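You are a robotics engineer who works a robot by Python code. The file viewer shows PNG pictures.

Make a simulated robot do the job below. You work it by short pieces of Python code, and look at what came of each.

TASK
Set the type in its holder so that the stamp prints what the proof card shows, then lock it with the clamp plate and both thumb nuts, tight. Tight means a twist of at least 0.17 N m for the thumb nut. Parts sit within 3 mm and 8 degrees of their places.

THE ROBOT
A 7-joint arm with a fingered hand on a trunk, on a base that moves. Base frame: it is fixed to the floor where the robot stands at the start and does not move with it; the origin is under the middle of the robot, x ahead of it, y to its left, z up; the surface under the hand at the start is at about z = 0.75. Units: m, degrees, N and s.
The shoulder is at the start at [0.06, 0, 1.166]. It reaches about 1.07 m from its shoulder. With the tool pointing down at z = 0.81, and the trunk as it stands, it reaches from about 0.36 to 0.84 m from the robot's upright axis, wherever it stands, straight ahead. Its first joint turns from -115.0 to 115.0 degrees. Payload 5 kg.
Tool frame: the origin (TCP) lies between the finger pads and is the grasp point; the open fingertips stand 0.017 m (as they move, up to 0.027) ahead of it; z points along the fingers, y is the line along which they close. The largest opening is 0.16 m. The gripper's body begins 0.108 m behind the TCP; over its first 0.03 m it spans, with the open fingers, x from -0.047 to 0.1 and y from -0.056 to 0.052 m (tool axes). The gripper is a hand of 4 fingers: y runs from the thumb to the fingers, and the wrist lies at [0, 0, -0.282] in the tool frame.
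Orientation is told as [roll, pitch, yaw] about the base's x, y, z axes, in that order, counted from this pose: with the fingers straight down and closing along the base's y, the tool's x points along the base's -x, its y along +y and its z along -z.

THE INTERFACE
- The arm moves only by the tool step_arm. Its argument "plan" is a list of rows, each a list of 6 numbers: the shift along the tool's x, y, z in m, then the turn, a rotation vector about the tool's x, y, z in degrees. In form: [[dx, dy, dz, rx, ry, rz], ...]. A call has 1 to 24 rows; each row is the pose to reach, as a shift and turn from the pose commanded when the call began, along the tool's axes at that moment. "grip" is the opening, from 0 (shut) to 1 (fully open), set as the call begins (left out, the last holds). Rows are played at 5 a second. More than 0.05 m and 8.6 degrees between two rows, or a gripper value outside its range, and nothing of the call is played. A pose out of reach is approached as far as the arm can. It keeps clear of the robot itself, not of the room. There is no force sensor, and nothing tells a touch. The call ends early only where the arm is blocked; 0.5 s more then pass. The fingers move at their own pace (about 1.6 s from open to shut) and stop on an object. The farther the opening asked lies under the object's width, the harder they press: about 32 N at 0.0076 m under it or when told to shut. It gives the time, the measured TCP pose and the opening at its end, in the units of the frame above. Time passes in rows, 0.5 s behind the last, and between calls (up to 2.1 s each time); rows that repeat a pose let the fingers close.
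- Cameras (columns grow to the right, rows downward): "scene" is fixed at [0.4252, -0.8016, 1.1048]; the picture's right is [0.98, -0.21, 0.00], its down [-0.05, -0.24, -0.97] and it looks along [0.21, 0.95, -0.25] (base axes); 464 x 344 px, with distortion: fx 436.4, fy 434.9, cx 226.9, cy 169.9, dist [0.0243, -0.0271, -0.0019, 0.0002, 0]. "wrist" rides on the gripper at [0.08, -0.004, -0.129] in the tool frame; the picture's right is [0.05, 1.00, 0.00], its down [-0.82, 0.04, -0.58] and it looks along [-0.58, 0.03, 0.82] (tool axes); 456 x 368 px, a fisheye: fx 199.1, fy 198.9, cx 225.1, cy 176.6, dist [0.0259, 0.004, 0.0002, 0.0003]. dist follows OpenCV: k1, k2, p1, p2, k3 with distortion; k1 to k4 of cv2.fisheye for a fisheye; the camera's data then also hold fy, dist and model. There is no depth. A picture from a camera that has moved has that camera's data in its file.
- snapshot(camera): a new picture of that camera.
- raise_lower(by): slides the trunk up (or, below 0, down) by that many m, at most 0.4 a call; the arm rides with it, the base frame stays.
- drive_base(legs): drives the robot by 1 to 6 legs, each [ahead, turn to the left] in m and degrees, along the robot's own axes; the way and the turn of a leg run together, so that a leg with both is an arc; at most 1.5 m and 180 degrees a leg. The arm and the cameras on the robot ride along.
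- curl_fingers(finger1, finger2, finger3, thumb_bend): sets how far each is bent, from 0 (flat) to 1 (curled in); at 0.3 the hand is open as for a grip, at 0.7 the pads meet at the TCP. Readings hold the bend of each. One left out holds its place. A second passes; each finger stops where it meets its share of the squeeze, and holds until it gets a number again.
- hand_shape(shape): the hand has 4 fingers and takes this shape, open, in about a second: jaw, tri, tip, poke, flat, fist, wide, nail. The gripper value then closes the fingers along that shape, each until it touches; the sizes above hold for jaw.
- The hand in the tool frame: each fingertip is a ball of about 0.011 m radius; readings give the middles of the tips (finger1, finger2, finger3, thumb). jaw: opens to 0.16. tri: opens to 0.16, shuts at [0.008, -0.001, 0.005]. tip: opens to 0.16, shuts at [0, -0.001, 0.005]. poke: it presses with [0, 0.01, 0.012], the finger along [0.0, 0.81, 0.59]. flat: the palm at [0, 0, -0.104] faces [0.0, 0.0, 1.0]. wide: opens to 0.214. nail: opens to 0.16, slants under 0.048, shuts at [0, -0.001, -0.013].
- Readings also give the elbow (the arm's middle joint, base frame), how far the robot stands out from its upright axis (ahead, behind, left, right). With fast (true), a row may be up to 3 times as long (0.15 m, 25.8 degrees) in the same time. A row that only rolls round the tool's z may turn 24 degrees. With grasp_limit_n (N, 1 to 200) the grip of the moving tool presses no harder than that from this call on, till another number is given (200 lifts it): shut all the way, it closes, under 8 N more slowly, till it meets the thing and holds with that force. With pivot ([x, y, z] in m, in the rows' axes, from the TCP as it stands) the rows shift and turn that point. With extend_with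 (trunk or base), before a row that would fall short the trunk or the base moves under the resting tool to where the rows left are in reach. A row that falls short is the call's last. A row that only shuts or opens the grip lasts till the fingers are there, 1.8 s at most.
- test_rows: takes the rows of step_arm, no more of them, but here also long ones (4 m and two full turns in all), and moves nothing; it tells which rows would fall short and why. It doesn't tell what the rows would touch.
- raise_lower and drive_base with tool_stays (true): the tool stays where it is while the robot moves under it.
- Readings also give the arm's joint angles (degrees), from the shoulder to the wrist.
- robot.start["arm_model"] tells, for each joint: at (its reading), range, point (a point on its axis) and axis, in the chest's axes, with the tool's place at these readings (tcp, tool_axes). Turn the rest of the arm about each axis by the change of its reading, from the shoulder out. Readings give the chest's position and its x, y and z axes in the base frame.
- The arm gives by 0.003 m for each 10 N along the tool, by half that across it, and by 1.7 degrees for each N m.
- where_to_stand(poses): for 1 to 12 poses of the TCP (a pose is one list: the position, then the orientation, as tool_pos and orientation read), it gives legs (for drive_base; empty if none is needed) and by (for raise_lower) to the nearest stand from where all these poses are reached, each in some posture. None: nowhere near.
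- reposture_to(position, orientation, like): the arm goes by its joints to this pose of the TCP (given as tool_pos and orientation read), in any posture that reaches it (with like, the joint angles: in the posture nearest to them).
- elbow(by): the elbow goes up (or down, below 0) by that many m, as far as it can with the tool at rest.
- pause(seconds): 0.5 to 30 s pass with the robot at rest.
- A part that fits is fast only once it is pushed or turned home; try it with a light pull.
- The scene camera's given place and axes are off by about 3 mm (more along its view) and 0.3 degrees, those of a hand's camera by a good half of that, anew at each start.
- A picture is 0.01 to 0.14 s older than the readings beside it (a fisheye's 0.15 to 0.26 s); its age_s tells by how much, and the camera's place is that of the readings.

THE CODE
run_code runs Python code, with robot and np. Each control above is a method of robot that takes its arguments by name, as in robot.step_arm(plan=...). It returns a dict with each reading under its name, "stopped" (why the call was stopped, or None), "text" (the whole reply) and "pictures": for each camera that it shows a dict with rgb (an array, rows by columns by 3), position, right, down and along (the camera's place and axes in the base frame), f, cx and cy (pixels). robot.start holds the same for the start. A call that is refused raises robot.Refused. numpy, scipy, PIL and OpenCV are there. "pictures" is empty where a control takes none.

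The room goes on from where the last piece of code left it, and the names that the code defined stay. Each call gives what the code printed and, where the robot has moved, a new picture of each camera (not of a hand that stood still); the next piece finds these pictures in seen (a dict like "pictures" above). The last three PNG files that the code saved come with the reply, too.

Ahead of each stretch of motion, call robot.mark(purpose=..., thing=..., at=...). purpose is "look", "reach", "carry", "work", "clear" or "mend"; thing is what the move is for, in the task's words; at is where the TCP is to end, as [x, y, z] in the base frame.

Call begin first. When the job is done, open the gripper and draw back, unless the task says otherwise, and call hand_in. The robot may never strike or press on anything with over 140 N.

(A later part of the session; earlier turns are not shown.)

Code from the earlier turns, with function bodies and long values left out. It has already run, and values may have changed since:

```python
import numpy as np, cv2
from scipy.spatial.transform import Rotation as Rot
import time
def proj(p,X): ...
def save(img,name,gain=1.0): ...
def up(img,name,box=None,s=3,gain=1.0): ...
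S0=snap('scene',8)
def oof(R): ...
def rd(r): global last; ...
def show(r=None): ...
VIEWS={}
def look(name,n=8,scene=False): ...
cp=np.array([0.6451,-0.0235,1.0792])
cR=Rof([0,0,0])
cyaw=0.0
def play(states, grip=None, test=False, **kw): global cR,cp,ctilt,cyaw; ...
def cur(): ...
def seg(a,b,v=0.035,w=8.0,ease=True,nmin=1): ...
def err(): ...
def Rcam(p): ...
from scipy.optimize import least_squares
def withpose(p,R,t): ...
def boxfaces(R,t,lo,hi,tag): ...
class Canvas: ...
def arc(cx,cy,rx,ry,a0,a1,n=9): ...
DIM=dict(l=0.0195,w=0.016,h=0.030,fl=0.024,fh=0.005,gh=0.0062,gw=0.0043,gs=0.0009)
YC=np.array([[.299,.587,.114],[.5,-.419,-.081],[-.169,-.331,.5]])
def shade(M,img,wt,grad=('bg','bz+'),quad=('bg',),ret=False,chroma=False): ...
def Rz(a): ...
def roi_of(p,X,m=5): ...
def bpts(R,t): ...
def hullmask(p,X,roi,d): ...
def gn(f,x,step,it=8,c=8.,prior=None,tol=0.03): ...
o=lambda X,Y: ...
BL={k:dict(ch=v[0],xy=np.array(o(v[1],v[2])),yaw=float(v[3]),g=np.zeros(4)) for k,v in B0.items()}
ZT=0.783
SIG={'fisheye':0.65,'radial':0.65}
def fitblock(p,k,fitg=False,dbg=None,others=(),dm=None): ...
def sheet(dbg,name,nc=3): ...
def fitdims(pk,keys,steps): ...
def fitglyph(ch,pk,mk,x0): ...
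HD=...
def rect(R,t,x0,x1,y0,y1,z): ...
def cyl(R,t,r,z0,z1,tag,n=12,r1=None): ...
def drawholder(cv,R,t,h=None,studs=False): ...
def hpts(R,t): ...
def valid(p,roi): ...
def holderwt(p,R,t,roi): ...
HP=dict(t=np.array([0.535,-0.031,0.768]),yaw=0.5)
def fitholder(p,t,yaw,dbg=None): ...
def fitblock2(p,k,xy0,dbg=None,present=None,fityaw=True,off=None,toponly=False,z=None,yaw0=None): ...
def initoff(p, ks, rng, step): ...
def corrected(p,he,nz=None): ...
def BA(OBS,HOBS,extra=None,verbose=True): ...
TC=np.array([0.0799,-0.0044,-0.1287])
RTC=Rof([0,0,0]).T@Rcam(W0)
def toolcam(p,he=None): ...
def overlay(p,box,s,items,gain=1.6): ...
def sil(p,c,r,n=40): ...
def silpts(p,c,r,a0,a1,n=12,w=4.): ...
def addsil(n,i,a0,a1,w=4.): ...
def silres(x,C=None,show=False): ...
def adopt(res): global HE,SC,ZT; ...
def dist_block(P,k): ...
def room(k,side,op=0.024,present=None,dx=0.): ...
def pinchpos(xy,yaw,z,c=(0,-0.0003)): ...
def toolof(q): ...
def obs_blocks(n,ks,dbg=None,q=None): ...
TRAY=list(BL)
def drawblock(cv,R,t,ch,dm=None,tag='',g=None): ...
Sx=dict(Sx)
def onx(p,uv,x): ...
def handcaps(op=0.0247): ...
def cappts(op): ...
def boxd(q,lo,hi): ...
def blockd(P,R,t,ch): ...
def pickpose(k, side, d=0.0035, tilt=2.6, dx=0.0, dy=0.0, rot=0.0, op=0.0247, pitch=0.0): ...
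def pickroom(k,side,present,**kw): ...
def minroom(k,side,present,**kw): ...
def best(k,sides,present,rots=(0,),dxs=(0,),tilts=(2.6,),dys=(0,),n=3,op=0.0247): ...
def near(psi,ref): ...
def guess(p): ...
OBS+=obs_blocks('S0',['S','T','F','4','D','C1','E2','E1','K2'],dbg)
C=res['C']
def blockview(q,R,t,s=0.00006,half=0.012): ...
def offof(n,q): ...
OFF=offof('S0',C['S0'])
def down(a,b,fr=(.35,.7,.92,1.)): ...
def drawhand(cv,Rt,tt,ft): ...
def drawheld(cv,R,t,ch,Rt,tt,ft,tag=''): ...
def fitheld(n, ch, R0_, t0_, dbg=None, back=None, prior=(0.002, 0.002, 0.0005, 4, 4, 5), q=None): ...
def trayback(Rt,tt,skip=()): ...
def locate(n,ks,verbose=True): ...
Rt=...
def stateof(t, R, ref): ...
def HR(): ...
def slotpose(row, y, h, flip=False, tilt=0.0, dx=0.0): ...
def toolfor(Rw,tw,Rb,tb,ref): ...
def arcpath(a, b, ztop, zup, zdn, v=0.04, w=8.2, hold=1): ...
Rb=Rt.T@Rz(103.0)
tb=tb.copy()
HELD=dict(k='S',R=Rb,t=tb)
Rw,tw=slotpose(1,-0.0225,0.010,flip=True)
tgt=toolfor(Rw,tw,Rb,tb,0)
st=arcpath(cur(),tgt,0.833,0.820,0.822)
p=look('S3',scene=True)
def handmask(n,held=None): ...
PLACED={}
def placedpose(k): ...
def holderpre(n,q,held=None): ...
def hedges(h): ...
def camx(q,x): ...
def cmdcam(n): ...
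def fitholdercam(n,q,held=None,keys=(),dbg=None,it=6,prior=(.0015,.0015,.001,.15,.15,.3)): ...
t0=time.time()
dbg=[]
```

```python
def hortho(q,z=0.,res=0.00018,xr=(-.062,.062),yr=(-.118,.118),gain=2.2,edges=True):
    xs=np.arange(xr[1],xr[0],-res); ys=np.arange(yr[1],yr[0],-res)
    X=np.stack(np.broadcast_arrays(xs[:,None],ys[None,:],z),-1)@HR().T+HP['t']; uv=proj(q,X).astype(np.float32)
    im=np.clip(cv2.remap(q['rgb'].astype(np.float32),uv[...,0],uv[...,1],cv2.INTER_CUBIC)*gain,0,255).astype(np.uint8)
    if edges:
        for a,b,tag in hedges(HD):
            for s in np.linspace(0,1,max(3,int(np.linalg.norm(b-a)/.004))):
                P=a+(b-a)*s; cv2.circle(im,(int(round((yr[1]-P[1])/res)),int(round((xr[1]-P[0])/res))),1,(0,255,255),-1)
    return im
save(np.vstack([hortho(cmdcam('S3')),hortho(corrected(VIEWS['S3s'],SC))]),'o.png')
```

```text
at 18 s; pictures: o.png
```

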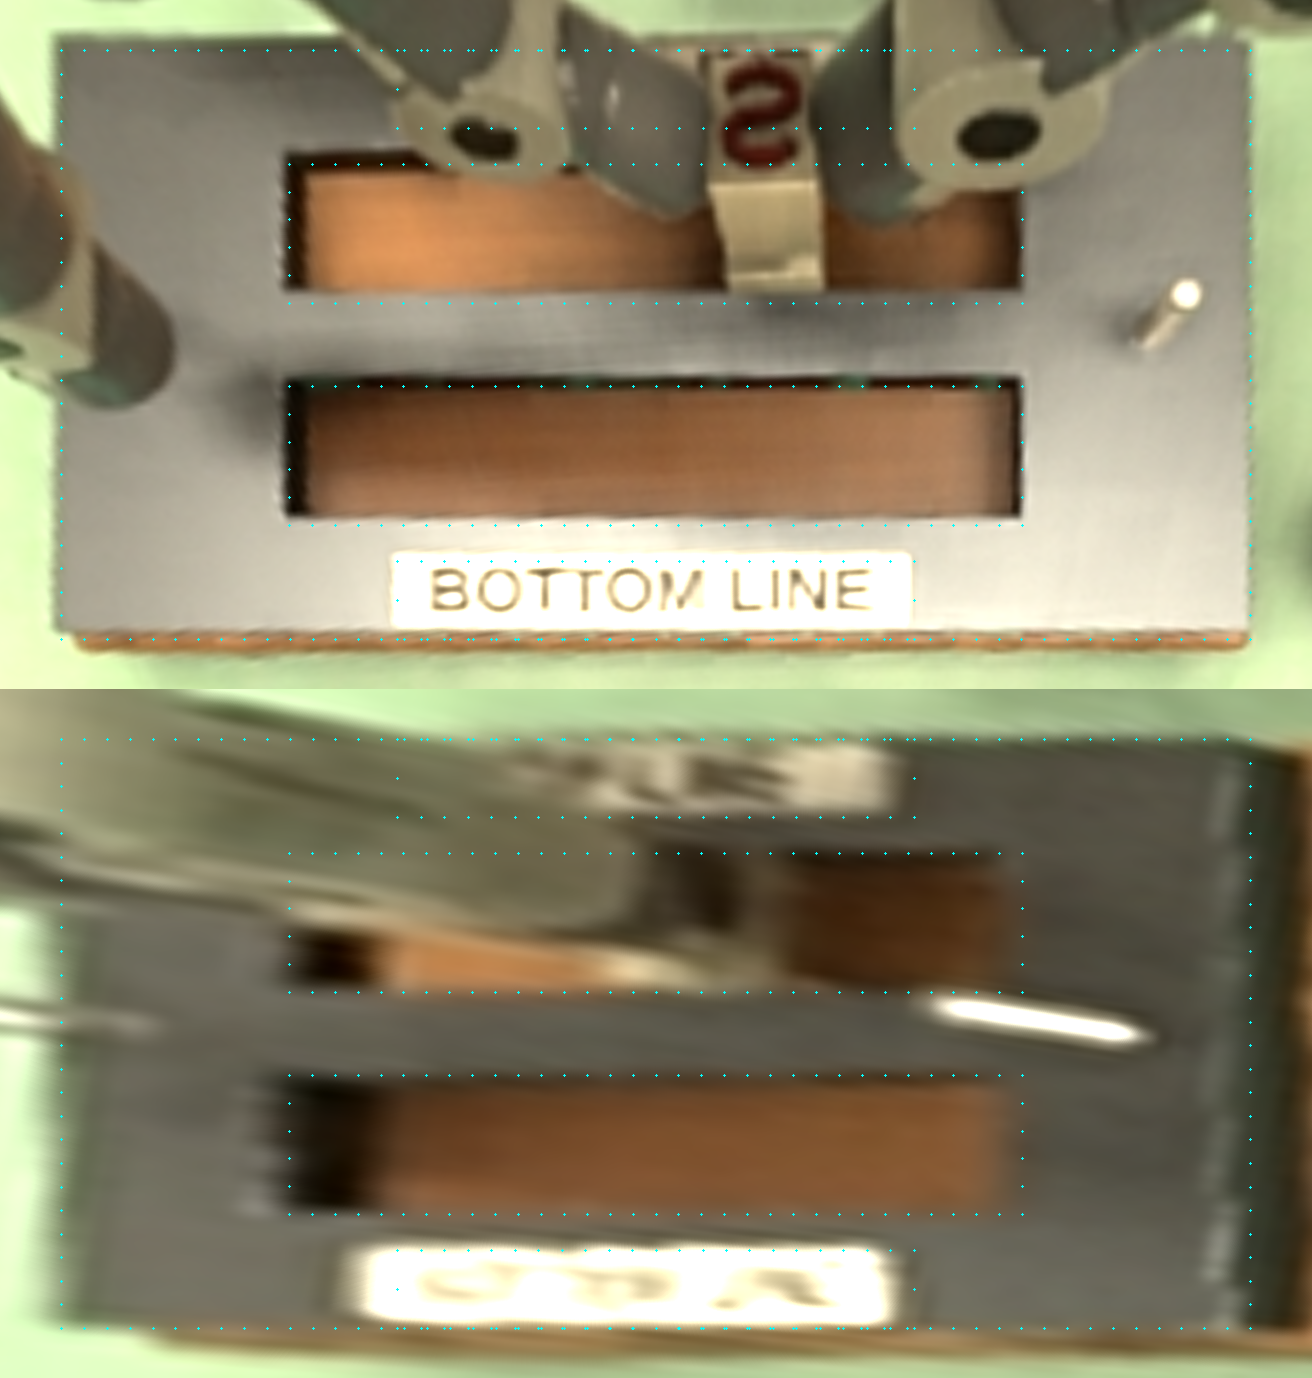

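```python
HD.update(d=0.0075,lz=0.001,sw=0.025,lw=0.013,ll=0.092,lx=0.046)
def hedges(h):
    E=[]
    def box(x0,x1,y0,y1,z,tag):
        for a,b,nn,nm in(((x0,y0,z),(x0,y1,z),(1,0,0),'x0'),((x1,y0,z),(x1,y1,z),(-1,0,0),'x1'),((x0,y0,z),(x1,y0,z),(0,1,0),'y0'),((x0,y1,z),(x1,y1,z),(0,-1,0),'y1')):
            E.append((np.array(a,float),np.array(b,float),(tag,nm,np.array(nn,float))))
    box(-h['W']/2,h['W']/2,-h['L']/2,h['L']/2,0,'fr')
    for sg in(1,-1):
        box(sg*h['pitch']/2-h['sw']/2,sg*h['pitch']/2+h['sw']/2,-h['sl']/2,h['sl']/2,0,'sl')
        box(sg*h['pitch']/2-h['sw']/2,sg*h['pitch']/2+h['sw']/2,-h['sl']/2,h['sl']/2,-h['d'],'fl')
        box(sg*h['lx']-h['lw']/2,sg*h['lx']+h['lw']/2,-h['ll']/2,h['ll']/2,h['lz'],'lab')
    return E
def occl(n,q,held=None):
    H,W=q['rgb'].shape[:2]; full=(0,0,W,H); m=1-valid(q,full); R,t=HR(),HP['t']
    if q['model']=='fisheye' and n not in('W0','W1','W2'): m=np.maximum(m,handmask(n,held))
    for sg in(1,-1): m=np.maximum(m,hullmask(q,np.vstack([rect(R,t,-.003,.003,sg*.089-.003,sg*.089+.003,z) for z in(0,.019)]),full,3))
    for k in PLACED: m=np.maximum(m,hullmask(q,bpts(*placedpose(k)),full,3))
    for k in TRAY: m=np.maximum(m,hullmask(q,bpts(Rz(BL[k]['yaw']),np.r_[BL[k]['xy'],ZT]),full,2))
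    m[:3]=1;m[-3:]=1;m[:,:3]=1;m[:,-3:]=1
    return m
def edgeobs(n,q,held=None,w=2.0,mask=None):
    m=occl(n,q,held) if mask is None else mask; R,t=HR(),HP['t']; oc=(q['position']-t)@R; out=[]; H,W=m.shape
    img=q['rgb'].astype(np.float32); Y=img@YC[0].astype(np.float32); Cr=img[...,0]-img[...,2]; Gn=img[...,1]-(img[...,0]+img[...,2])/2
    ss=np.arange(-w-1,w+1.01,.1)
    for ei,(a,b,(tag,nm,nn)) in enumerate(hedges(HD)):
        L=np.linalg.norm(b-a); N=max(3,int(L/.004)); S=(np.arange(N)+.5)/N; S=S[(S*L>.003)&((1-S)*L>.003)]
        for s in S:
            P=a+(b-a)*s; uv=proj(q,R@P+t)
            if not(4<uv[0]<W-5 and 4<uv[1]<H-5) or m[int(round(uv[1])),int(round(uv[0]))]: continue
            if q['model']=='fisheye' and (R@P+t-q['position'])@q['along']<0.02: continue
            tg=proj(q,R@(P+(b-a)/L*1e-3)+t)-uv; tg/=np.linalg.norm(tg); nr=np.array([-tg[1],tg[0]])
            if nr@(proj(q,R@(P+nn*1e-3)+t)-uv)<0: nr=-nr
            wall=nr@(proj(q,R@(P+[0,0,HD['d']*(1 if tag=='fl' else -1)])+t)-uv)*(-1 if tag=='fl' else 1)   # px of wall seen inward of the top edge
            if tag=='fl' and wall<2.6: continue
            if tag=='sl' and 0<wall<2.2: continue
            if tag=='fr' and -2.2<wall<6: 
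                continue
            if tag=='lab' and nm[0]=='x' and abs(P[0])>.05: continue
            pts=uv+ss[:,None,None]*nr+np.array([-1,0,1.])[None,:,None]*tg
            def prof(I): return cv2.remap(I,pts[...,0].astype(np.float32),pts[...,1].astype(np.float32),cv2.INTER_CUBIC).mean(1)
            if tag=='lab': v=prof(Y)
            elif tag=='fl': v=prof(img[...,0].copy())
            elif tag=='sl':
                v=-prof(img[...,2].copy())
            else:
                v=prof(Y)*(1 if wall<0 else -1)
            g=cv2.GaussianBlur(np.gradient(v)[:,None],(0,0),3.).ravel()*10; j=10+np.argmax(g[10:-10])
            if j<=10 or j>=len(g)-11 or g[j]<4: continue
            dj=(g[j-1]-g[j+1])/(2*(g[j-1]-2*g[j]+g[j+1])-1e-9)
            out.append((ei,s,nr,uv+nr*(ss[j]+.1*dj),.25 if tag in('sl','lab') else .4))
    return out
def eres(q,eo,h,Rh,th):
    E=hedges(h); P=np.array([E[e[0]][0]+(E[e[0]][1]-E[e[0]][0])*e[1] for e in eo]); U=np.array([e[3] for e in eo]); N=np.array([e[2] for e in eo]); s=np.array([e[4] for e in eo])
    return ((proj(q,P@Rh.T+th)-U)*N).sum(1)/s
def edgecam(n,q,held=None,prior=(.002,.002,.001,.12,.12,.3),verbose=True,w0=3.5):
    x=np.zeros(6); m=None
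    for w in(w0,1.8,1.2):
        qq=camx(q,x); eo=edgeobs(n,qq,held,w)
        s=least_squares(lambda x:np.r_[eres(camx(q,x),eo,HD,HR(),HP['t'])/2,x/np.array(prior)],x,x_scale=[1e-3]*3+[.1]*3,loss='cauchy',f_scale=1); x=s.x
    qq=camx(q,x); r=eres(qq,eo,HD,HR(),HP['t'])*np.array([e[4] for e in eo])
    if verbose: print('edges',n,len(eo),np.round(x[:3]*1e3,2),np.round(x[3:],2),'mad px %.2f'%np.median(np.abs(r)))
    return qq,eo
HP['t'][2]=0.7705
EO={}; heldS=(HELD['R'],HELD['t'])
VIEWS['SC']=dict(Sx); VIEWS['SC'].update({k:S0[k] for k in('position','right','down','along')})
for n,q in(('W0',C['W0']),('W1',C['W1']),('W2',C['W2']),('D0e',C['D0e']),('S0',C['S0']),('S3',camx(cmdcam('S3'),np.array([-.0015,0,0,0,0,0]))),('W1s',C['W1s'])):
    qq,EO[n]=edgecam(n,q,heldS if n=='S3' else None)
    if n=='S3': qS3=qq
E=hedges(HD)
for n in('S3','D0e'):
    qq=qS3 if n=='S3' else edgecam(n,C[n],verbose=False)[0]; r=eres(qq,EO[n],HD,HR(),HP['t'])*np.array([e[4] for e in EO[n]]); ids=np.array([e[0] for e in EO[n]])
    print(n,[(E[i][2][0]+E[i][2][1],int((ids==i).sum()),round(float(np.median(r[ids==i])),2)) for i in np.unique(ids)])
dbg=[]; oS3=obs_blocks('S3',['K1','H','F','Y','4'],dbg,q=qS3); sheet(dbg,'d.png')
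```

```text
edges W0 77 [-0.35 -0.07  6.79] [-0.    0.01  0.01] mad px 0.18
edges W1 76 [0.42 0.26 4.31] [ 0.01 -0.01  0.04] mad px 0.14
edges W2 128 [0.68 0.82 0.46] [0.04 0.   0.22] mad px 0.20
edges D0e 217 [-0.59  0.12 20.88] [ 0.02 -3.35  0.01] mad px 0.17
Traceback (most recent call last):
  File "code35", line 68, in <module>
    qq,EO[n]=edgecam(n,q,heldS if n=='S3' else None)
             ~~~~~~~^^^^^^^^^^^^^^^^^^^^^^^^^^^^^^^^
  File "code35", line 60, in edgecam
    s=least_squares(lambda x:np.r_[eres(camx(q,x),eo,HD,HR(),HP['t'])/2,x/np.array(prior)],x,x_scale=[1e-3]*3+[.1]*3,loss='cauchy',f_scale=1); x=s.x
  File "code35", line 60, in <lambda>
    s=least_squares(lambda x:np.r_[eres(camx(q,x),eo,HD,HR(),HP['t'])/2,x/np.array(prior)],x,x_scale=[1e-3]*3+[.1]*3,loss='cauchy',f_scale=1); x=s.x
                                   ~~~~^^^^^^^^^^^^^^^^^^^^^^^^^^^^^^
  File "code35", line 55, in eres
    return ((proj(q,P@Rh.T+th)-U)*N).sum(1)/s
                    ~^~~~~
ValueError: matmul: Input operand 1 has a mismatch in its core dimension 0, with gufunc signature (n?,k),(k,m?)->(n?,m?) (size 3 is different from 0)
at 18 s; pictures: none, as the robot has not moved
```

```python
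def rob(r,c=1.5): return np.sign(r)*np.sqrt(2*c*c*(np.sqrt(1+(r/c)**2)-1)) if False else np.sign(r)*c*np.sqrt(np.log1p((r/c)**2))
def edgecam(n,q,held=None,prior=(.002,.002,.001,.12,.12,.3),verbose=True,w0=3.5):
    x=np.zeros(6)
    for w in(w0,1.8,1.3):
        qq=camx(q,x); eo=edgeobs(n,qq,held,w)
        if len(eo)<5: return q,[]
        x=least_squares(lambda x:np.r_[rob(eres(camx(q,x),eo,HD,HR(),HP['t']))/2.5,x/np.array(prior)],x,x_scale=[1e-3]*3+[.1]*3).x
    qq=camx(q,x); r=eres(qq,eo,HD,HR(),HP['t'])*np.array([e[4] for e in eo])
    if verbose: print('edges',n,len(eo),np.round(x[:3]*1e3,2),np.round(x[3:],2),'mad px %.2f'%np.median(np.abs(r)))
    return qq,eo
HK=['L','W','sl','sw','pitch','d','ll','lw','lx','lz']
def BA2(OBS,EO,verbose=True):
    ks=list(BL); names=sorted({o[0] for o in OBS}|set(EO)); wv=[n for n in names if VIEWS[n]['model']=='fisheye']; nb=2*len(ks); i0=17+nb; i1=i0+len(HK)
    x0=np.r_[HE,SC,ZT,HP['t'],HP['yaw'],np.concatenate([BL[k]['xy'] for k in ks]),[HD[k] for k in HK],np.zeros(3),np.zeros(6*len(wv))]
    byv={}
    for n,k,uv,s in OBS: byv.setdefault(n,[]).append((ks.index(k),uv,s))
    def cams(x):
        nz=x[i1+3:].reshape(-1,6)
        return {n:(corrected(VIEWS[n],x[:6],nz[wv.index(n)]) if n in wv else corrected(VIEWS[n],x[6:12])) for n in names}
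    def f(x):
        C=cams(x); xy=x[17:i0].reshape(-1,2); out=[]; h=dict(HD); h.update(zip(HK,x[i0:i1]))
        for n,L in byv.items():
            i=[l[0] for l in L]; out.append(rob(((proj(C[n],np.c_[xy[i],np.full(len(i),x[12])])-np.array([l[1] for l in L]))/np.array([l[2] for l in L])[:,None]).ravel()))
        for n,eo in EO.items():
            if eo: out.append(rob(eres(C[n],eo,h,Rz(x[16]),x[13:16]))/2)
        out.append(x[:12]/np.array([.002]*3+[.2]*3+[.003,.003,.005]+[.3]*3))
        out.append((x[i1+3:].reshape(-1,6)/np.array([.0007]*3+[.1]*3)).ravel())
        for n in wv:      # the commanded pose is a second witness of where the tool was
            if n in('W0','W1'): continue
            Rhe=RTC@Rot.from_rotvec(x[3:6],degrees=True).as_matrix(); R=Rcam(C[n])@Rhe.T; t=C[n]['position']-R@(TC+RTC@x[:3]); ct,cRR=VIEWS[n]['cmd']
            out+=[(t-ct-x[i1:i1+3])/.0006,Rot.from_matrix(R@cRR.T).as_rotvec(degrees=True)/.15]
        out.append(x[i1:i1+3]/.002); out.append((x[i0:i1]-x0[i0:i1])/.002); out.append(rob(silres(x)))
        return np.concatenate(out)
    sc=np.r_[[.001]*3,[.1]*3,[.001]*3,[.1]*3,[.001]*4,.1,[.001]*(nb+len(HK)+3),([.001]*3+[.1]*3)*len(wv)]
    s=least_squares(f,x0,x_scale=sc,max_nfev=15); x=s.x; sd=np.sqrt(np.diag(np.linalg.inv(s.jac.T@s.jac)))
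    if verbose:
        print('rms',np.sqrt((s.fun**2).mean())); print('he',np.round(x[:3]*1e3,2),np.round(x[3:6],2),'sd',np.round(sd[:3]*1e3,2),np.round(sd[3:6],2)); print('scene',np.round(x[6:9]*1e3,2),np.round(x[9:12],2))
        print('ZT',x[12],sd[12],'holder',x[13:17],sd[13:17],'off',x[i1:i1+3]); print({k:(round(float(a)*1e3,2),round(float(b)*1e3,2)) for k,a,b in zip(HK,x[i0:i1],sd[i0:i1])})
        for n,z in zip(wv,x[i1+3:].reshape(-1,6)): print(n,np.round(z[:3]*1e3,2),np.round(z[3:],2))
    return dict(he=x[:6],sc=x[6:12],ZT=x[12],ht=x[13:16],hyaw=x[16],xy=dict(zip(ks,x[17:i0].reshape(-1,2))),C=cams(x),hd=dict(zip(HK,x[i0:i1])),off=x[i1:i1+3])
EO={}
for n,q in(('W0',C['W0']),('W1',C['W1']),('W2',C['W2']),('D0e',C['D0e']),('S3',camx(cmdcam('S3'),np.array([-.0015,0,0,0,0,0]))),('W1s',C['W1s'])):
    qq,EO[n]=edgecam(n,q,heldS if n=='S3' else None)
    if n=='S3': qS3=qq
dbg=[]; oS3=obs_blocks('S3',['K1','H','F','Y','4'],dbg,q=qS3); sheet(dbg,'d.png')
res=BA2(OBS+oS3,EO)
```

```text
edges W0 77 [0.   0.07 0.63] [ 0.   -0.01  0.02] mad px 0.20
edges W1 76 [0.19 0.11 0.48] [0.   0.   0.01] mad px 0.15
edges W2 126 [0.53 0.42 0.27] [0.03 0.01 0.12] mad px 0.21
edges D0e 207 [0.96 0.13 0.45] [ 0.03 -0.01  0.13] mad px 0.23
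edges S3 156 [ 0.55  0.4  -1.27] [-0.    0.04 -0.08] mad px 0.18
edges W1s 104 [-0.01 -1.51  0.14] [ 0.02 -0.04  0.04] mad px 0.19
K1 [-0.5  1. ] -0.3 8.0 | H [-0.8  0.9] -0.2 8.7 | F [-0.4  1.1] 0.6 10.3 | Y [-0.9  0.8] 0.1 10.4 | 4 [-0.7  1. ] -0.7 8.4 | 
rms 0.4512487036713969
he [ 0.81 -0.38  0.69] [-0.31  0.1   0.14] sd [0.24 0.24 0.28] [0.07 0.07 0.07]
scene [-3.85  0.11  3.84] [ 0.18 -0.06 -0.01]
ZT 0.7850253189325032 0.0003531756107786601 holder [ 0.53580607 -0.02814114  0.77105622 -0.85742002] [0.00030765 0.00042843 0.00041541 0.10687379] off [-0.0012099  -0.00083328  0.00018371]
{'L': (212.49, 1.3), 'W': (104.42, 0.42), 'sl': (131.31, 0.5), 'sw': (25.44, 0.11), 'pitch': (39.94, 0.12), 'd': (6.81, 0.16), 'll': (90.6, 0.43), 'lw': (13.15, 1.79), 'lx': (45.71, 0.9), 'lz': (1.11, 0.14)}
D0e [-0.49  0.45  0.1 ] [-0.01  0.    0.03]
S0 [ 0.7  -0.88  0.16] [-0.03 -0.03  0.11]
S3 [ 0.55  0.03 -0.2 ] [ 0.02 -0.03  0.03]
W0 [-0.25  0.51  0.58] [ 0.05 -0.04  0.01]
W1 [ 0.16  0.45 -0.05] [ 0.06 -0.05  0.  ]
W2 [ 0.13 -0.77 -0.52] [-0.02  0.08 -0.05]
at 18 s; pictures: d.png
```

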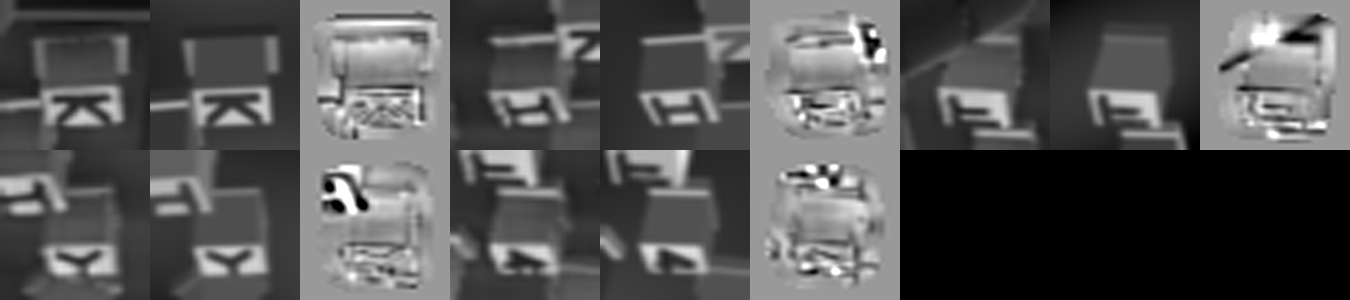

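```python
OBS+=oS3
adopt(res); HD.update(res['hd']); C=res['C']
for n in EO: EO[n]=edgeobs(n,C[n],heldS if n=='S3' else None,1.3)
res=BA2(OBS,EO); adopt(res); HD.update(res['hd']); C=res['C']
E=hedges(HD)
for n in('S3','D0e'):
    r=eres(C[n],EO[n],HD,HR(),HP['t'])*np.array([e[4] for e in EO[n]]); ids=np.array([e[0] for e in EO[n]])
    print(n,[(int(i),E[i][2][0]+E[i][2][1],int((ids==i).sum()),round(float(np.median(r[ids==i])),2)) for i in np.unique(ids)])
HD['bL']=HD['L']+.006; HD['bW']=HD['W']+.006
def holderback(Rt,tt):
    def f(cv):
        drawholder(cv,Rt.T@HR(),Rt.T@(HP['t']-tt))
        L=[(k,Rt.T@placedpose(k)[0],Rt.T@(placedpose(k)[1]-tt)) for k in PLACED]; L=[l for l in L if np.linalg.norm(l[2][:2])<0.06]
        L.sort(key=lambda l:-np.linalg.norm(l[2]-cv.t))
        for k,R,t in L: drawblock(cv,R,t,BL[k]['ch'],tag=k)
    return f
def footinfo(Rt,tt,Rb,tb):
    R=HR().T@Rt@Rb; t=HR().T@(Rt@tb+tt-HP['t']); foot=t-R[:,2]*DIM['h']
    yaw=np.degrees(np.arctan2(R[1,0],R[0,0]))
    print('foot in holder frame',np.round(foot*1e3,2),'yaw %.2f'%yaw,'lean x %.2f y %.2f'%tuple(np.degrees(R[:2,2]))); return foot
tt,Rt=toolof(C['S3']); print('tool-cmd',np.round((tt-cp)*1e3,2))
dbg=[]; Rb,tb=fitheld('S3','S',HELD['R'],HELD['t'],dbg,holderback(Rt,tt)); footinfo(Rt,tt,Rb,tb)
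sheet(dbg,'d.png',1)
save(hortho(C['S3'],gain=1.8),'o.png')
```

```text
rms 0.4581704231284054
he [ 0.76 -0.41  0.66] [-0.32  0.12  0.15] sd [0.24 0.24 0.28] [0.07 0.07 0.07]
scene [-3.93  0.01  4.01] [ 0.17 -0.05 -0.01]
ZT 0.7850515051661558 0.0003532673102469444 holder [ 0.53586376 -0.02807635  0.77079725 -0.85232551] [0.00030794 0.0004215  0.00041474 0.10899432] off [-0.00122497 -0.00082933  0.00018946]
{'L': (211.21, 1.29), 'W': (103.4, 0.43), 'sl': (131.6, 0.44), 'sw': (25.67, 0.11), 'pitch': (40.01, 0.12), 'd': (6.7, 0.17), 'll': (90.47, 0.41), 'lw': (13.16, 1.79), 'lx': (45.69, 0.9), 'lz': (1.31, 0.14)}
D0e [-0.51  0.44  0.08] [-0.01 -0.    0.03]
S0 [ 0.73 -0.86  0.12] [-0.03 -0.03  0.1 ]
S3 [ 0.5  -0.01 -0.08] [ 0.02 -0.02  0.05]
W0 [-0.26  0.49  0.59] [ 0.05 -0.04  0.01]
W1 [ 0.18  0.43 -0.11] [ 0.05 -0.05 -0.01]
W2 [ 0.11 -0.74 -0.55] [-0.03  0.08 -0.05]
S3 [(4, 'slx0', 24, -0.31), (5, 'slx1', 2, -0.18), (7, 'sly1', 4, -0.02), (9, 'flx1', 3, -0.14), (11, 'fly1', 4, -0.03), (16, 'slx0', 30, -0.21), (17, 'slx1', 30, -0.1), (19, 'sly1', 4, 0.02), (23, 'fly1', 4, -0.19), (25, 'labx1', 20, -0.4), (26, 'laby0', 1, -0.23), (27, 'laby1', 1, 0.06)]
D0e [(1, 'frx1', 37, -0.72), (4, 'slx0', 26, 0.15), (5, 'slx1', 27, 0.39), (8, 'flx0', 27, 0.0), (12, 'labx0', 20, 0.1), (14, 'laby0', 1, -0.04), (15, 'laby1', 1, -0.07), (16, 'slx0', 23, 0.09), (17, 'slx1', 20, 0.39), (20, 'flx0', 25, 0.02), (25, 'labx1', 18, -0.01), (26, 'laby0', 1, 0.03)]
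tool-cmd [-1.79 -1.17 -0.04]
held S3 t [ 0.15 -0.57  0.5 ] d [-0.62  0.63 -0.07] [ 1.42  1.86 -0.06] rms 5.9
foot in holder frame [ 18.22 -22.22   2.63] yaw -179.91 lean x 1.81 y 1.46
at 18 s; pictures: d.png, o.png
```

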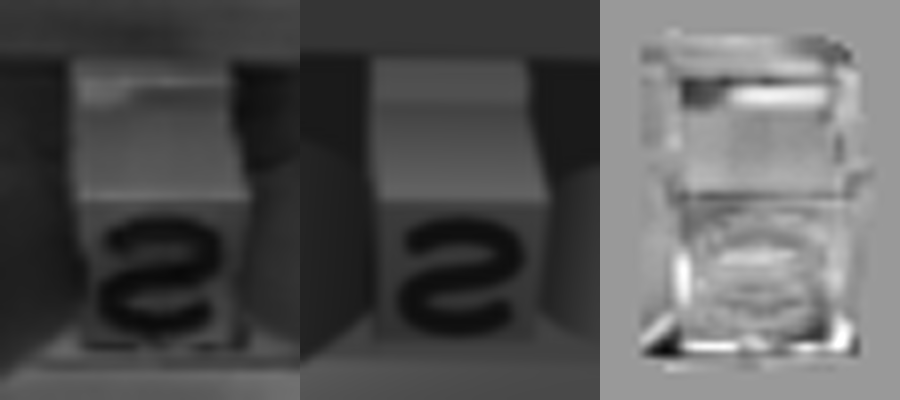

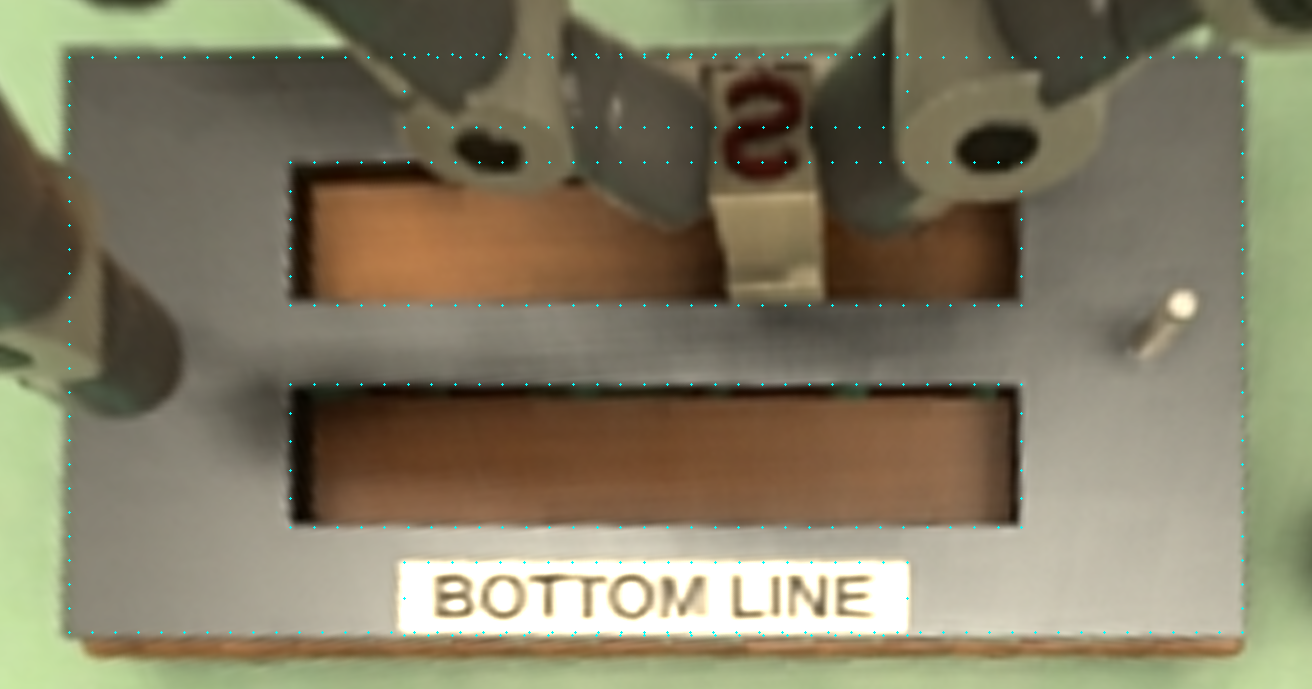

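```python
def prof(q,axis,rng,oth,z=0.):
    s=np.arange(*rng,0.0001); o_=np.linspace(*oth,40)
    X=np.stack(np.broadcast_arrays(*( (s[:,None],o_[None,:],z) if axis==0 else (o_[None,:],s[:,None],z))),-1)@HR().T+HP['t']; uv=proj(q,X).astype(np.float32)
    return s,cv2.remap(q['rgb'].astype(np.float32),uv[...,0],uv[...,1],cv2.INTER_CUBIC).mean(1)
def plot(s,v,W=1300,H=260,vmax=130,tick=0.005):
    im=np.full((H,W,3),255,np.uint8); X=(s-s[0])/(s[-1]-s[0])*(W-1)
    for x in np.arange(np.ceil(s[0]/.001)*.001,s[-1],.001):
        c=int((x-s[0])/(s[-1]-s[0])*(W-1)); big=abs(x/tick-round(x/tick))<1e-3; cv2.line(im,(c,0),(c,H),(170,170,170) if big else (235,235,235),1)
        if big: cv2.putText(im,'%d'%round(x*1e3),(c+2,12),0,.4,(0,0,0),1)
    for i,col in enumerate(((220,0,0),(0,160,0),(0,0,220))): cv2.polylines(im,[np.c_[X,H-1-v[:,i]/vmax*(H-1)].astype(np.int32)],False,col,1,cv2.LINE_AA)
    return im
def steps(s,v,thr=4):
    out=[]
    for ch in(0,2):
        g=cv2.GaussianBlur(np.gradient(v[:,ch])[:,None],(0,0),2).ravel()*10; a=np.abs(g)
        out.append([(round(float(s[i])*1e3,1),int(g[i])) for i in range(1,len(g)-1) if a[i]>a[i-1] and a[i]>=a[i+1] and a[i]>thr])
    print('R',out[0],'\nB',out[1])
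ims=[]
for n,ax,rng,oth in(('S3',0,(-.04,.04),(.03,.055)),('S3',0,(-.04,.04),(-.012,.02)),('D0e',0,(-.04,.04),(-.05,.0)),('W1s',0,(-.04,.04),(-.04,.03))):
    s,v=prof(C[n],ax,rng,oth); ims.append(plot(s,v)); print(n,np.round((C[n]['position']-HP['t'])@HR(),3)); steps(s,v)
s,v=prof(C['S3'],1,(-.112,.112),(-.028,-.012)); steps(s,v)
save(np.vstack(ims),'d.png')
```

```text
S3 [-0.061 -0.031  0.159]
R [(-39.3, -44), (-32.7, -26), (-31.1, 4), (-24.9, -4), (-9.5, -12), (-7.2, 23), (8.5, 6), (28.8, -18), (32.9, 10), (37.8, 4)] 
B [(-39.3, -36), (-32.7, -34), (-9.5, -6), (-7.2, 24), (7.3, -11), (28.8, -10), (32.8, 11)]
S3 [-0.061 -0.031  0.159]
R [(-39.3, -62), (-32.7, -33), (-31.0, 4), (-9.5, -19), (-7.2, 33), (7.5, -9)] 
B [(-39.3, -50), (-32.7, -40), (-9.5, -11), (-7.3, 34), (7.6, -16)]
D0e [ 0.17  -0.037  0.174]
R [(-36.6, 4), (-32.9, -19), (-25.5, 22), (-8.5, -10), (4.5, 4), (6.9, -22), (13.2, 28), (31.5, -14), (38.0, 63)] 
B [(-37.1, 5), (-32.9, -20), (-25.5, 15), (6.9, -24), (13.1, 18), (30.0, 4), (33.2, 4), (35.6, -5), (38.0, 55)]
W1s [-0.102 -0.771  0.333]
R [(-38.9, -49), (-32.5, 7), (-9.7, -12), (-6.8, 4), (7.5, 14), (29.7, -14), (39.4, 41)] 
B [(-38.9, -45), (-9.8, -6), (-7.0, 9), (7.6, 4), (29.7, -8), (32.8, 9), (39.4, 37)]
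R [(-105.4, 9), (-65.5, -49), (-63.7, 19), (-59.5, 6), (-58.9, 6), (61.6, -14), (65.9, 28), (106.8, 17)] 
B [(-105.4, 10), (-65.4, -51), (-63.7, 15), (-59.6, 4), (61.6, -8), (65.9, 27), (106.8, 16)]
at 18 s; pictures: d.png
```

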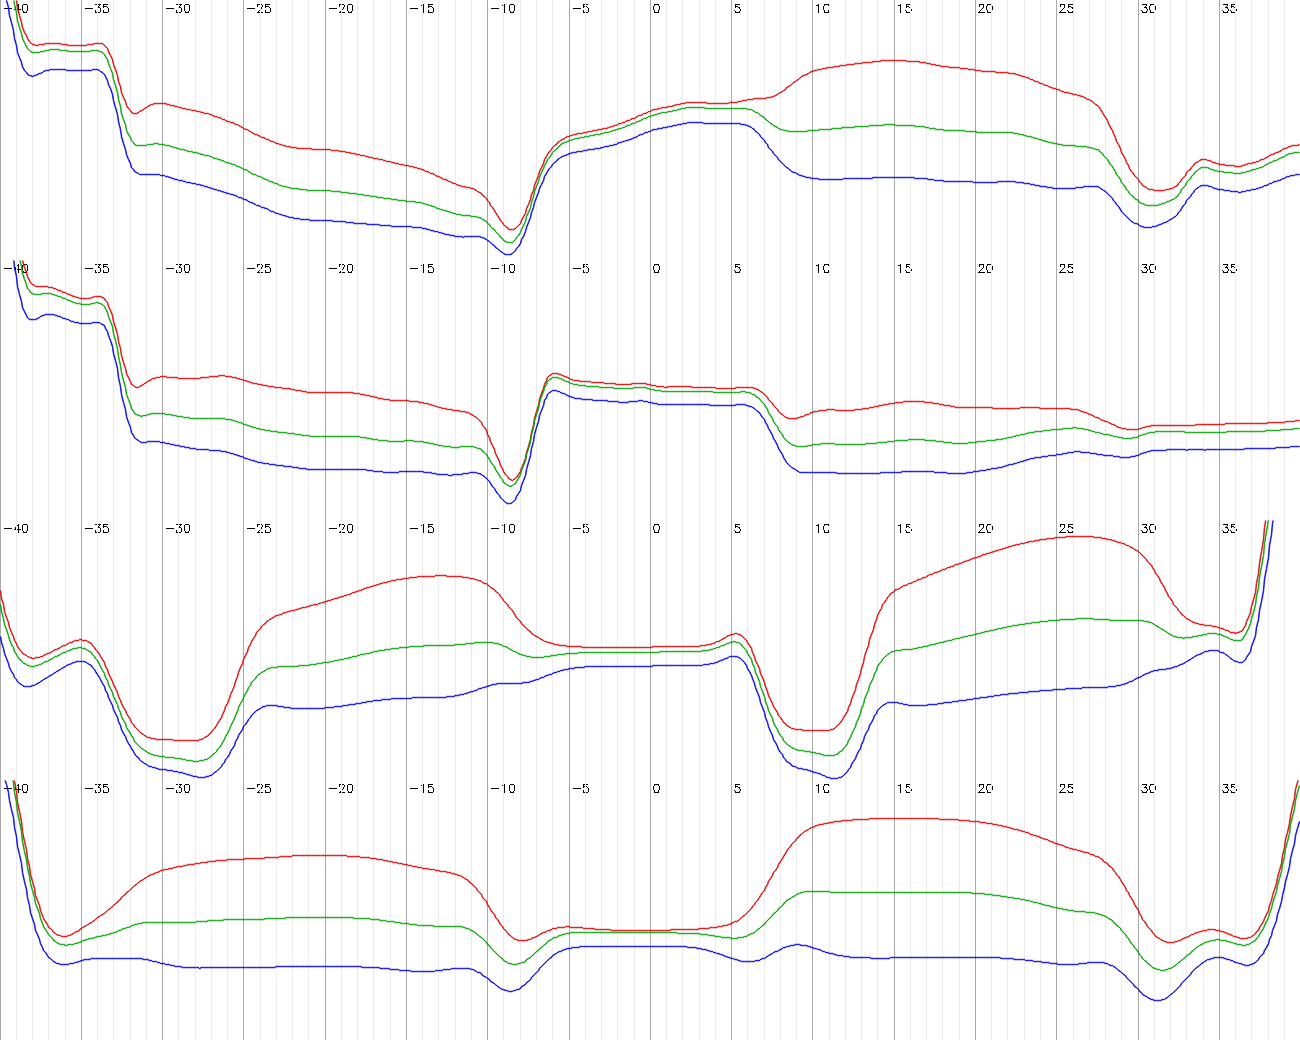

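```python
HD.update(W=0.106,L=0.2125,bW=0.112,bL=0.2185,bev=0.0003,d=0.006,sw=0.0253)
def hedges(h):
    E=[]
    def box(x0,x1,y0,y1,z,tag):
        for a,b,nn,nm in(((x0,y0,z),(x0,y1,z),(1,0,0),'x0'),((x1,y0,z),(x1,y1,z),(-1,0,0),'x1'),((x0,y0,z),(x1,y0,z),(0,1,0),'y0'),((x0,y1,z),(x1,y1,z),(0,-1,0),'y1')):
            E.append((np.array(a,float),np.array(b,float),(tag,nm,np.array(nn,float))))
    for sg in(1,-1):
        box(sg*h['pitch']/2-h['sw']/2,sg*h['pitch']/2+h['sw']/2,-h['sl']/2,h['sl']/2,0,'sl'); b=h['bev']
        box(sg*h['pitch']/2-h['sw']/2+b,sg*h['pitch']/2+h['sw']/2-b,-h['sl']/2+b,h['sl']/2-b,-h['d'],'fl')
        box(sg*h['lx']-h['lw']/2,sg*h['lx']+h['lw']/2,-h['ll']/2,h['ll']/2,h['lz'],'lab')
    return E
import inspect
def edgeobs(n,q,held=None,w=2.0,mask=None):
    m=occl(n,q,held) if mask is None else mask; R,t=HR(),HP['t']; out=[]; H,W=m.shape
    img=q['rgb'].astype(np.float32); Y=img@YC[0].astype(np.float32); Bc=np.ascontiguousarray(img[...,2]); Rc=np.ascontiguousarray(img[...,0]); Cr=Rc-Bc
    ss=np.arange(-w-1,w+1.01,.1)
    for ei,(a,b,(tag,nm,nn)) in enumerate(hedges(HD)):
        L=np.linalg.norm(b-a); N=max(6,int(L/(.004 if L>.05 else .002))); S=(np.arange(N)+.5)/N; S=S[(S*L>.0025)&((1-S)*L>.0025)]
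        for s in S:
            P=a+(b-a)*s; uv=proj(q,R@P+t)
            if not(4<uv[0]<W-5 and 4<uv[1]<H-5) or m[int(round(uv[1])),int(round(uv[0]))]: continue
            tg=proj(q,R@(P+(b-a)/L*1e-3)+t)-uv; tg/=np.linalg.norm(tg); nr=np.array([-tg[1],tg[0]])
            if nr@(proj(q,R@(P+nn*1e-3)+t)-uv)<0: nr=-nr
            wall=nr@(proj(q,R@(P+[0,0,HD['d']*(1 if tag=='fl' else -1)])+t)-uv)*(-1 if tag=='fl' else 1)
            if tag=='fl' and wall<2.6: continue
            if tag=='sl' and 0.3<wall<2.0: continue
            if tag=='lab' and nm[0]=='x' and abs(P[0])>.05: continue
            pts=(uv+ss[:,None,None]*nr+np.array([-1,0,1.])[None,:,None]*tg).astype(np.float32)
            prof=lambda I:cv2.remap(I,pts[...,0],pts[...,1],cv2.INTER_CUBIC).mean(1); sg=.25
            if tag=='lab': v=prof(Y)
            elif tag=='fl': v=prof(Y); sg=.4
            elif wall>.3: v=-prof(Y)
            else:
                y=prof(Y); dy=y[-12:].mean()-y[:12].mean()
                if abs(dy)>12: v=y*np.sign(dy)
                else: v=prof(Cr); sg=.5
            g=cv2.GaussianBlur(np.gradient(v)[:,None],(0,0),3.).ravel()*10; j=10+np.argmax(g[10:-10])
            if j<=10 or j>=len(g)-11 or g[j]<4: continue
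            dj=(g[j-1]-g[j+1])/(2*(g[j-1]-2*g[j]+g[j+1])-1e-9)
            out.append((ei,s,nr,uv+nr*(ss[j]+.1*dj),sg))
    return out
HK=['sl','sw','pitch','d','bev','ll','lx','lz']
for it in range(2):
    for n in EO: EO[n]=edgeobs(n,C[n],heldS if n=='S3' else None,1.5)
    res=BA2(OBS,EO,verbose=it==1); adopt(res); HD.update(res['hd']); C=res['C']
def eshow(q,eo):
    E=hedges(HD); r=eres(q,eo,HD,HR(),HP['t'])*np.array([e[4] for e in eo]); ids=np.array([e[0] for e in eo])
    print([(int(i),E[i][2][0]+E[i][2][1],int((ids==i).sum()),round(float(np.median(r[ids==i])),2)) for i in np.unique(ids)])
for n in('S3','D0e','W1s'): eshow(C[n],EO[n])
tt,Rt=toolof(C['S3']); print('tool-cmd',np.round((tt-cp)*1e3,2)); footinfo(Rt,tt,Rb,tb)
```

```text
rms 0.4160738976135175
he [ 0.9  -0.36  0.69] [-0.3   0.08  0.13] sd [0.24 0.24 0.28] [0.07 0.07 0.07]
scene [-3.96  0.46  4.03] [ 0.2  -0.05 -0.01]
ZT 0.7850820999850432 0.0003522001707568086 holder [ 0.53570294 -0.02813713  0.77163312 -0.85379063] [0.0003043  0.0004015  0.00039422 0.09942596] off [-0.00121046 -0.00084604  0.00023055]
{'sl': (130.52, 0.35), 'sw': (25.12, 0.09), 'pitch': (39.84, 0.1), 'd': (7.06, 0.45), 'bev': (0.02, 0.39), 'll': (90.37, 0.24), 'lx': (45.67, 0.08), 'lz': (0.65, 0.13)}
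D0e [-0.45  0.45  0.14] [-0.02  0.02  0.02]
S0 [ 0.65 -0.88  0.24] [-0.02 -0.03  0.1 ]
S3 [ 0.63 -0.05 -0.16] [ 0.02 -0.02  0.05]
W0 [-0.25  0.51  0.41] [ 0.06 -0.04  0.02]
W1 [ 0.15  0.46 -0.04] [ 0.07 -0.05  0.01]
W2 [ 0.18 -0.76 -0.48] [-0.03  0.09 -0.07]
[(0, 'slx0', 24, -0.21), (1, 'slx1', 3, 0.01), (3, 'sly1', 10, -0.08), (5, 'flx1', 4, 0.17), (7, 'fly1', 10, 0.08), (12, 'slx0', 30, 0.1), (13, 'slx1', 30, 0.13), (15, 'sly1', 10, -0.03), (19, 'fly1', 10, -0.03), (21, 'labx1', 20, -0.1), (22, 'laby0', 4, -0.23), (23, 'laby1', 4, -0.0)]
[(0, 'slx0', 26, -0.18), (1, 'slx1', 27, -0.18), (4, 'flx0', 27, -0.08), (8, 'labx0', 20, -0.01), (10, 'laby0', 4, -0.04), (11, 'laby1', 4, 0.02), (12, 'slx0', 23, -0.15), (13, 'slx1', 25, -0.28), (16, 'flx0', 25, 0.07), (21, 'labx1', 18, -0.04), (22, 'laby0', 4, -0.04)]
[(0, 'slx0', 22, -0.04), (2, 'sly0', 8, 0.01), (3, 'sly1', 10, -0.46), (7, 'fly1', 10, 0.04), (8, 'labx0', 20, 0.05), (10, 'laby0', 4, -0.02), (11, 'laby1', 4, 0.32), (12, 'slx0', 30, 0.01), (14, 'sly0', 10, -0.25), (15, 'sly1', 10, -0.13), (19, 'fly1', 10, -0.08), (21, 'labx1', 20, 0.05), (22, 'laby0', 4, -0.03), (23, 'laby1', 4, 0.38)]
tool-cmd [-1.66 -1.21 -0.12]
foot in holder frame [ 18.5  -22.2    1.71] yaw -179.90 lean x 1.81 y 1.46
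at 18 s; pictures: none, as the robot has not moved
```

```python
def blendR(Ra,Rb,f): return Rot.from_rotvec(Rot.from_matrix(Rb@Ra.T).as_rotvec()*f).as_matrix()@Ra
def refoot(Rb,tb,Rnew):
    # change the assumed lean, keep the foot where it was measured
    foot=tb-Rb[:,2]*DIM['h']; return Rnew,foot+Rnew[:,2]*DIM['h']
HELD['R'],HELD['t']=refoot(Rb,tb,blendR(HELD['R'],Rb,0.6))
def aim(Rw,tw,tt,Rt,n=None):
    # commanded state that brings the held block to (Rw,tw), given the tool pose measured at the present command
    R=Rw@HELD['R'].T; t=tw-R@HELD['t']
    return stateof(cp+(t-tt),R@Rt.T@cR,cyaw)
def measure(n,w0=2.5,show=True,prior=(.001,.001,.0003,2,2,2)):
    held=(HELD['R'],HELD['t'])
    q,eo=edgecam(n,cmdcam(n),held,prior=(.0015,.0015,.0005,.1,.1,.25),w0=w0); VIEWS[n]['eo']=eo; VIEWS[n]['q']=q
    tt,Rt=toolof(q); print('tool-cmd',np.round((tt-VIEWS[n]['cmd'][0])*1e3,2),np.round(Rot.from_matrix(Rt@VIEWS[n]['cmd'][1].T).as_rotvec(degrees=True),2))
    dbg=[]; Rb,tb=fitheld(n,BL[HELD['k']]['ch'],*held,dbg,holderback(Rt,tt),prior=prior); footinfo(Rt,tt,Rb,tb)
    if show: save(np.hstack([dbg[0][...,None].repeat(3,2)*1.5,cv2.resize(VIEWS[n]['rgb'][110:210,174:274].astype(np.float32),(400,400),interpolation=cv2.INTER_CUBIC)*2]),'d.png')
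    return q,tt,Rt,Rb,tb
OFF=tt-cp
tgt=aim(*slotpose(1,-0.0222,HD['d']+0.0008,flip=True),tt,Rt); print(np.round(tgt-cur(),4))
play(np.array([tgt,tgt])); show()
look('S4',scene=True)
q,tt,Rt,Rb,tb=measure('S4')
```

```text
[ 0.0009 -0.0005 -0.0009 -0.037   0.8682 -1.0926]
{'t': 18.4, 'stopped': None, 'tool_pos': [0.5575, -0.0506, 0.8009], 'orientation': [3.3, -1.1, -0.5], 'opening': 0.0123, 'bend': [0.26, 0.68, 0.27, 0.66], 'fingertips': [[0.0302, 0.0944, 0.0044], [-0.0001, 0.015, 0.0063], [-0.0298, 0.095, 0.0044], [0.0006, -0.0189, 0.004]], 'joint angles': [19.1, 39.6, 11.5, 122.5, -17.7, 21.1, -93.3]}
edges S4 182 [-0.14 -0.37 -0.83] [-0.05  0.07 -0.05] mad px 0.14
tool-cmd [-1.96 -1.77 -1.07] [-0.05  0.07 -0.05]
held S4 t [ 0.25 -0.52  0.43] d [-0.27  0.33 -0.04] [0.39 2.18 0.11] rms 6.3
foot in holder frame [ 18.78 -22.64  -0.06] yaw -179.94 lean x 2.28 y 0.43
at 18 s; pictures: scene, wrist, d.png
```

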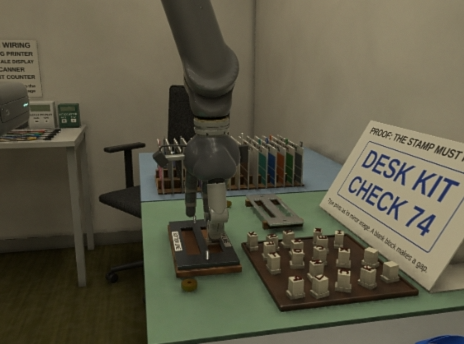

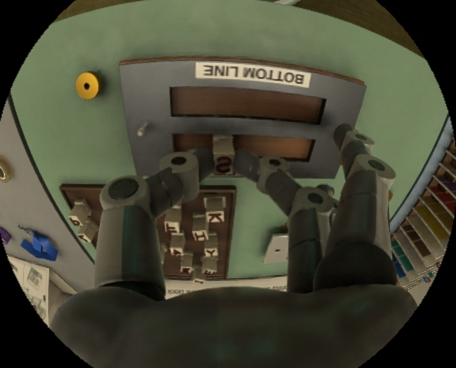

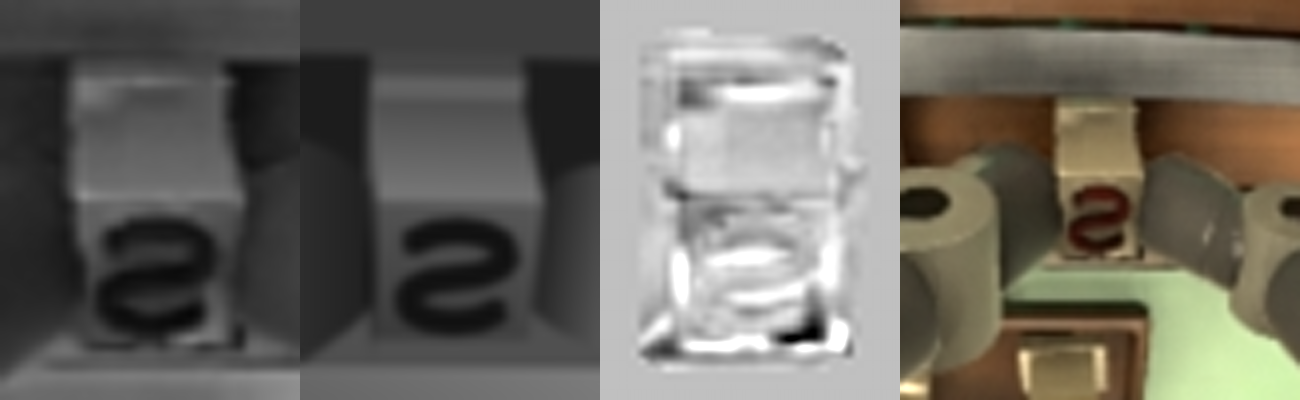

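```python
a=look('S4b'); print('change since',np.abs(cv2.GaussianBlur(a['rgb']-VIEWS['S4']['rgb'],(0,0),1)).max())
rd(robot.pause(seconds=0.5)); show()
b=look('S5',scene=True); print('change since',np.abs(cv2.GaussianBlur(a['rgb']-b['rgb'],(0,0),1)).max())
q,tt,Rt,Rb,tb=measure('S5'); eshow(q,VIEWS['S5']['eo'])
up(b['rgb'],'w.png',(195,120,255,190),16,2.5)
```

```text
change since 0.9744465
{'t': 18.9, 'stopped': None, 'tool_pos': [0.5575, -0.0501, 0.8009], 'orientation': [3.3, -1.1, -0.5], 'opening': 0.0123, 'bend': [0.26, 0.68, 0.27, 0.66], 'fingertips': [[0.0302, 0.0944, 0.0044], [-0.0001, 0.015, 0.0063], [-0.0298, 0.095, 0.0044], [0.0006, -0.0189, 0.004]], 'joint angles': [19.1, 39.6, 11.6, 122.5, -17.7, 21.1, -93.3]}
change since 81.06109
edges S5 182 [ 0.78 -0.4  -0.57] [-0.01  0.02 -0.04] mad px 0.14
tool-cmd [-0.92 -1.69 -0.73] [-0.01  0.02 -0.04]
held S5 t [ 0.24 -0.58  0.49] d [-0.27  0.27  0.02] [0.53 0.84 0.14] rms 6.5
foot in holder frame [ 20.5  -22.66   0.2 ] yaw 179.96 lean x 0.90 y 0.53
[(0, 'slx0', 24, -0.32), (1, 'slx1', 4, 0.44), (3, 'sly1', 10, -0.09), (5, 'flx1', 5, -0.12), (7, 'fly1', 10, -0.0), (12, 'slx0', 30, 0.07), (13, 'slx1', 30, 0.13), (15, 'sly1', 10, 0.07), (17, 'flx1', 21, 0.12), (19, 'fly1', 10, -0.0), (21, 'labx1', 20, -0.19), (22, 'laby0', 4, -0.06), (23, 'laby1', 4, -0.01)]
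at 19 s; pictures: scene, wrist, d.png, w.png
```

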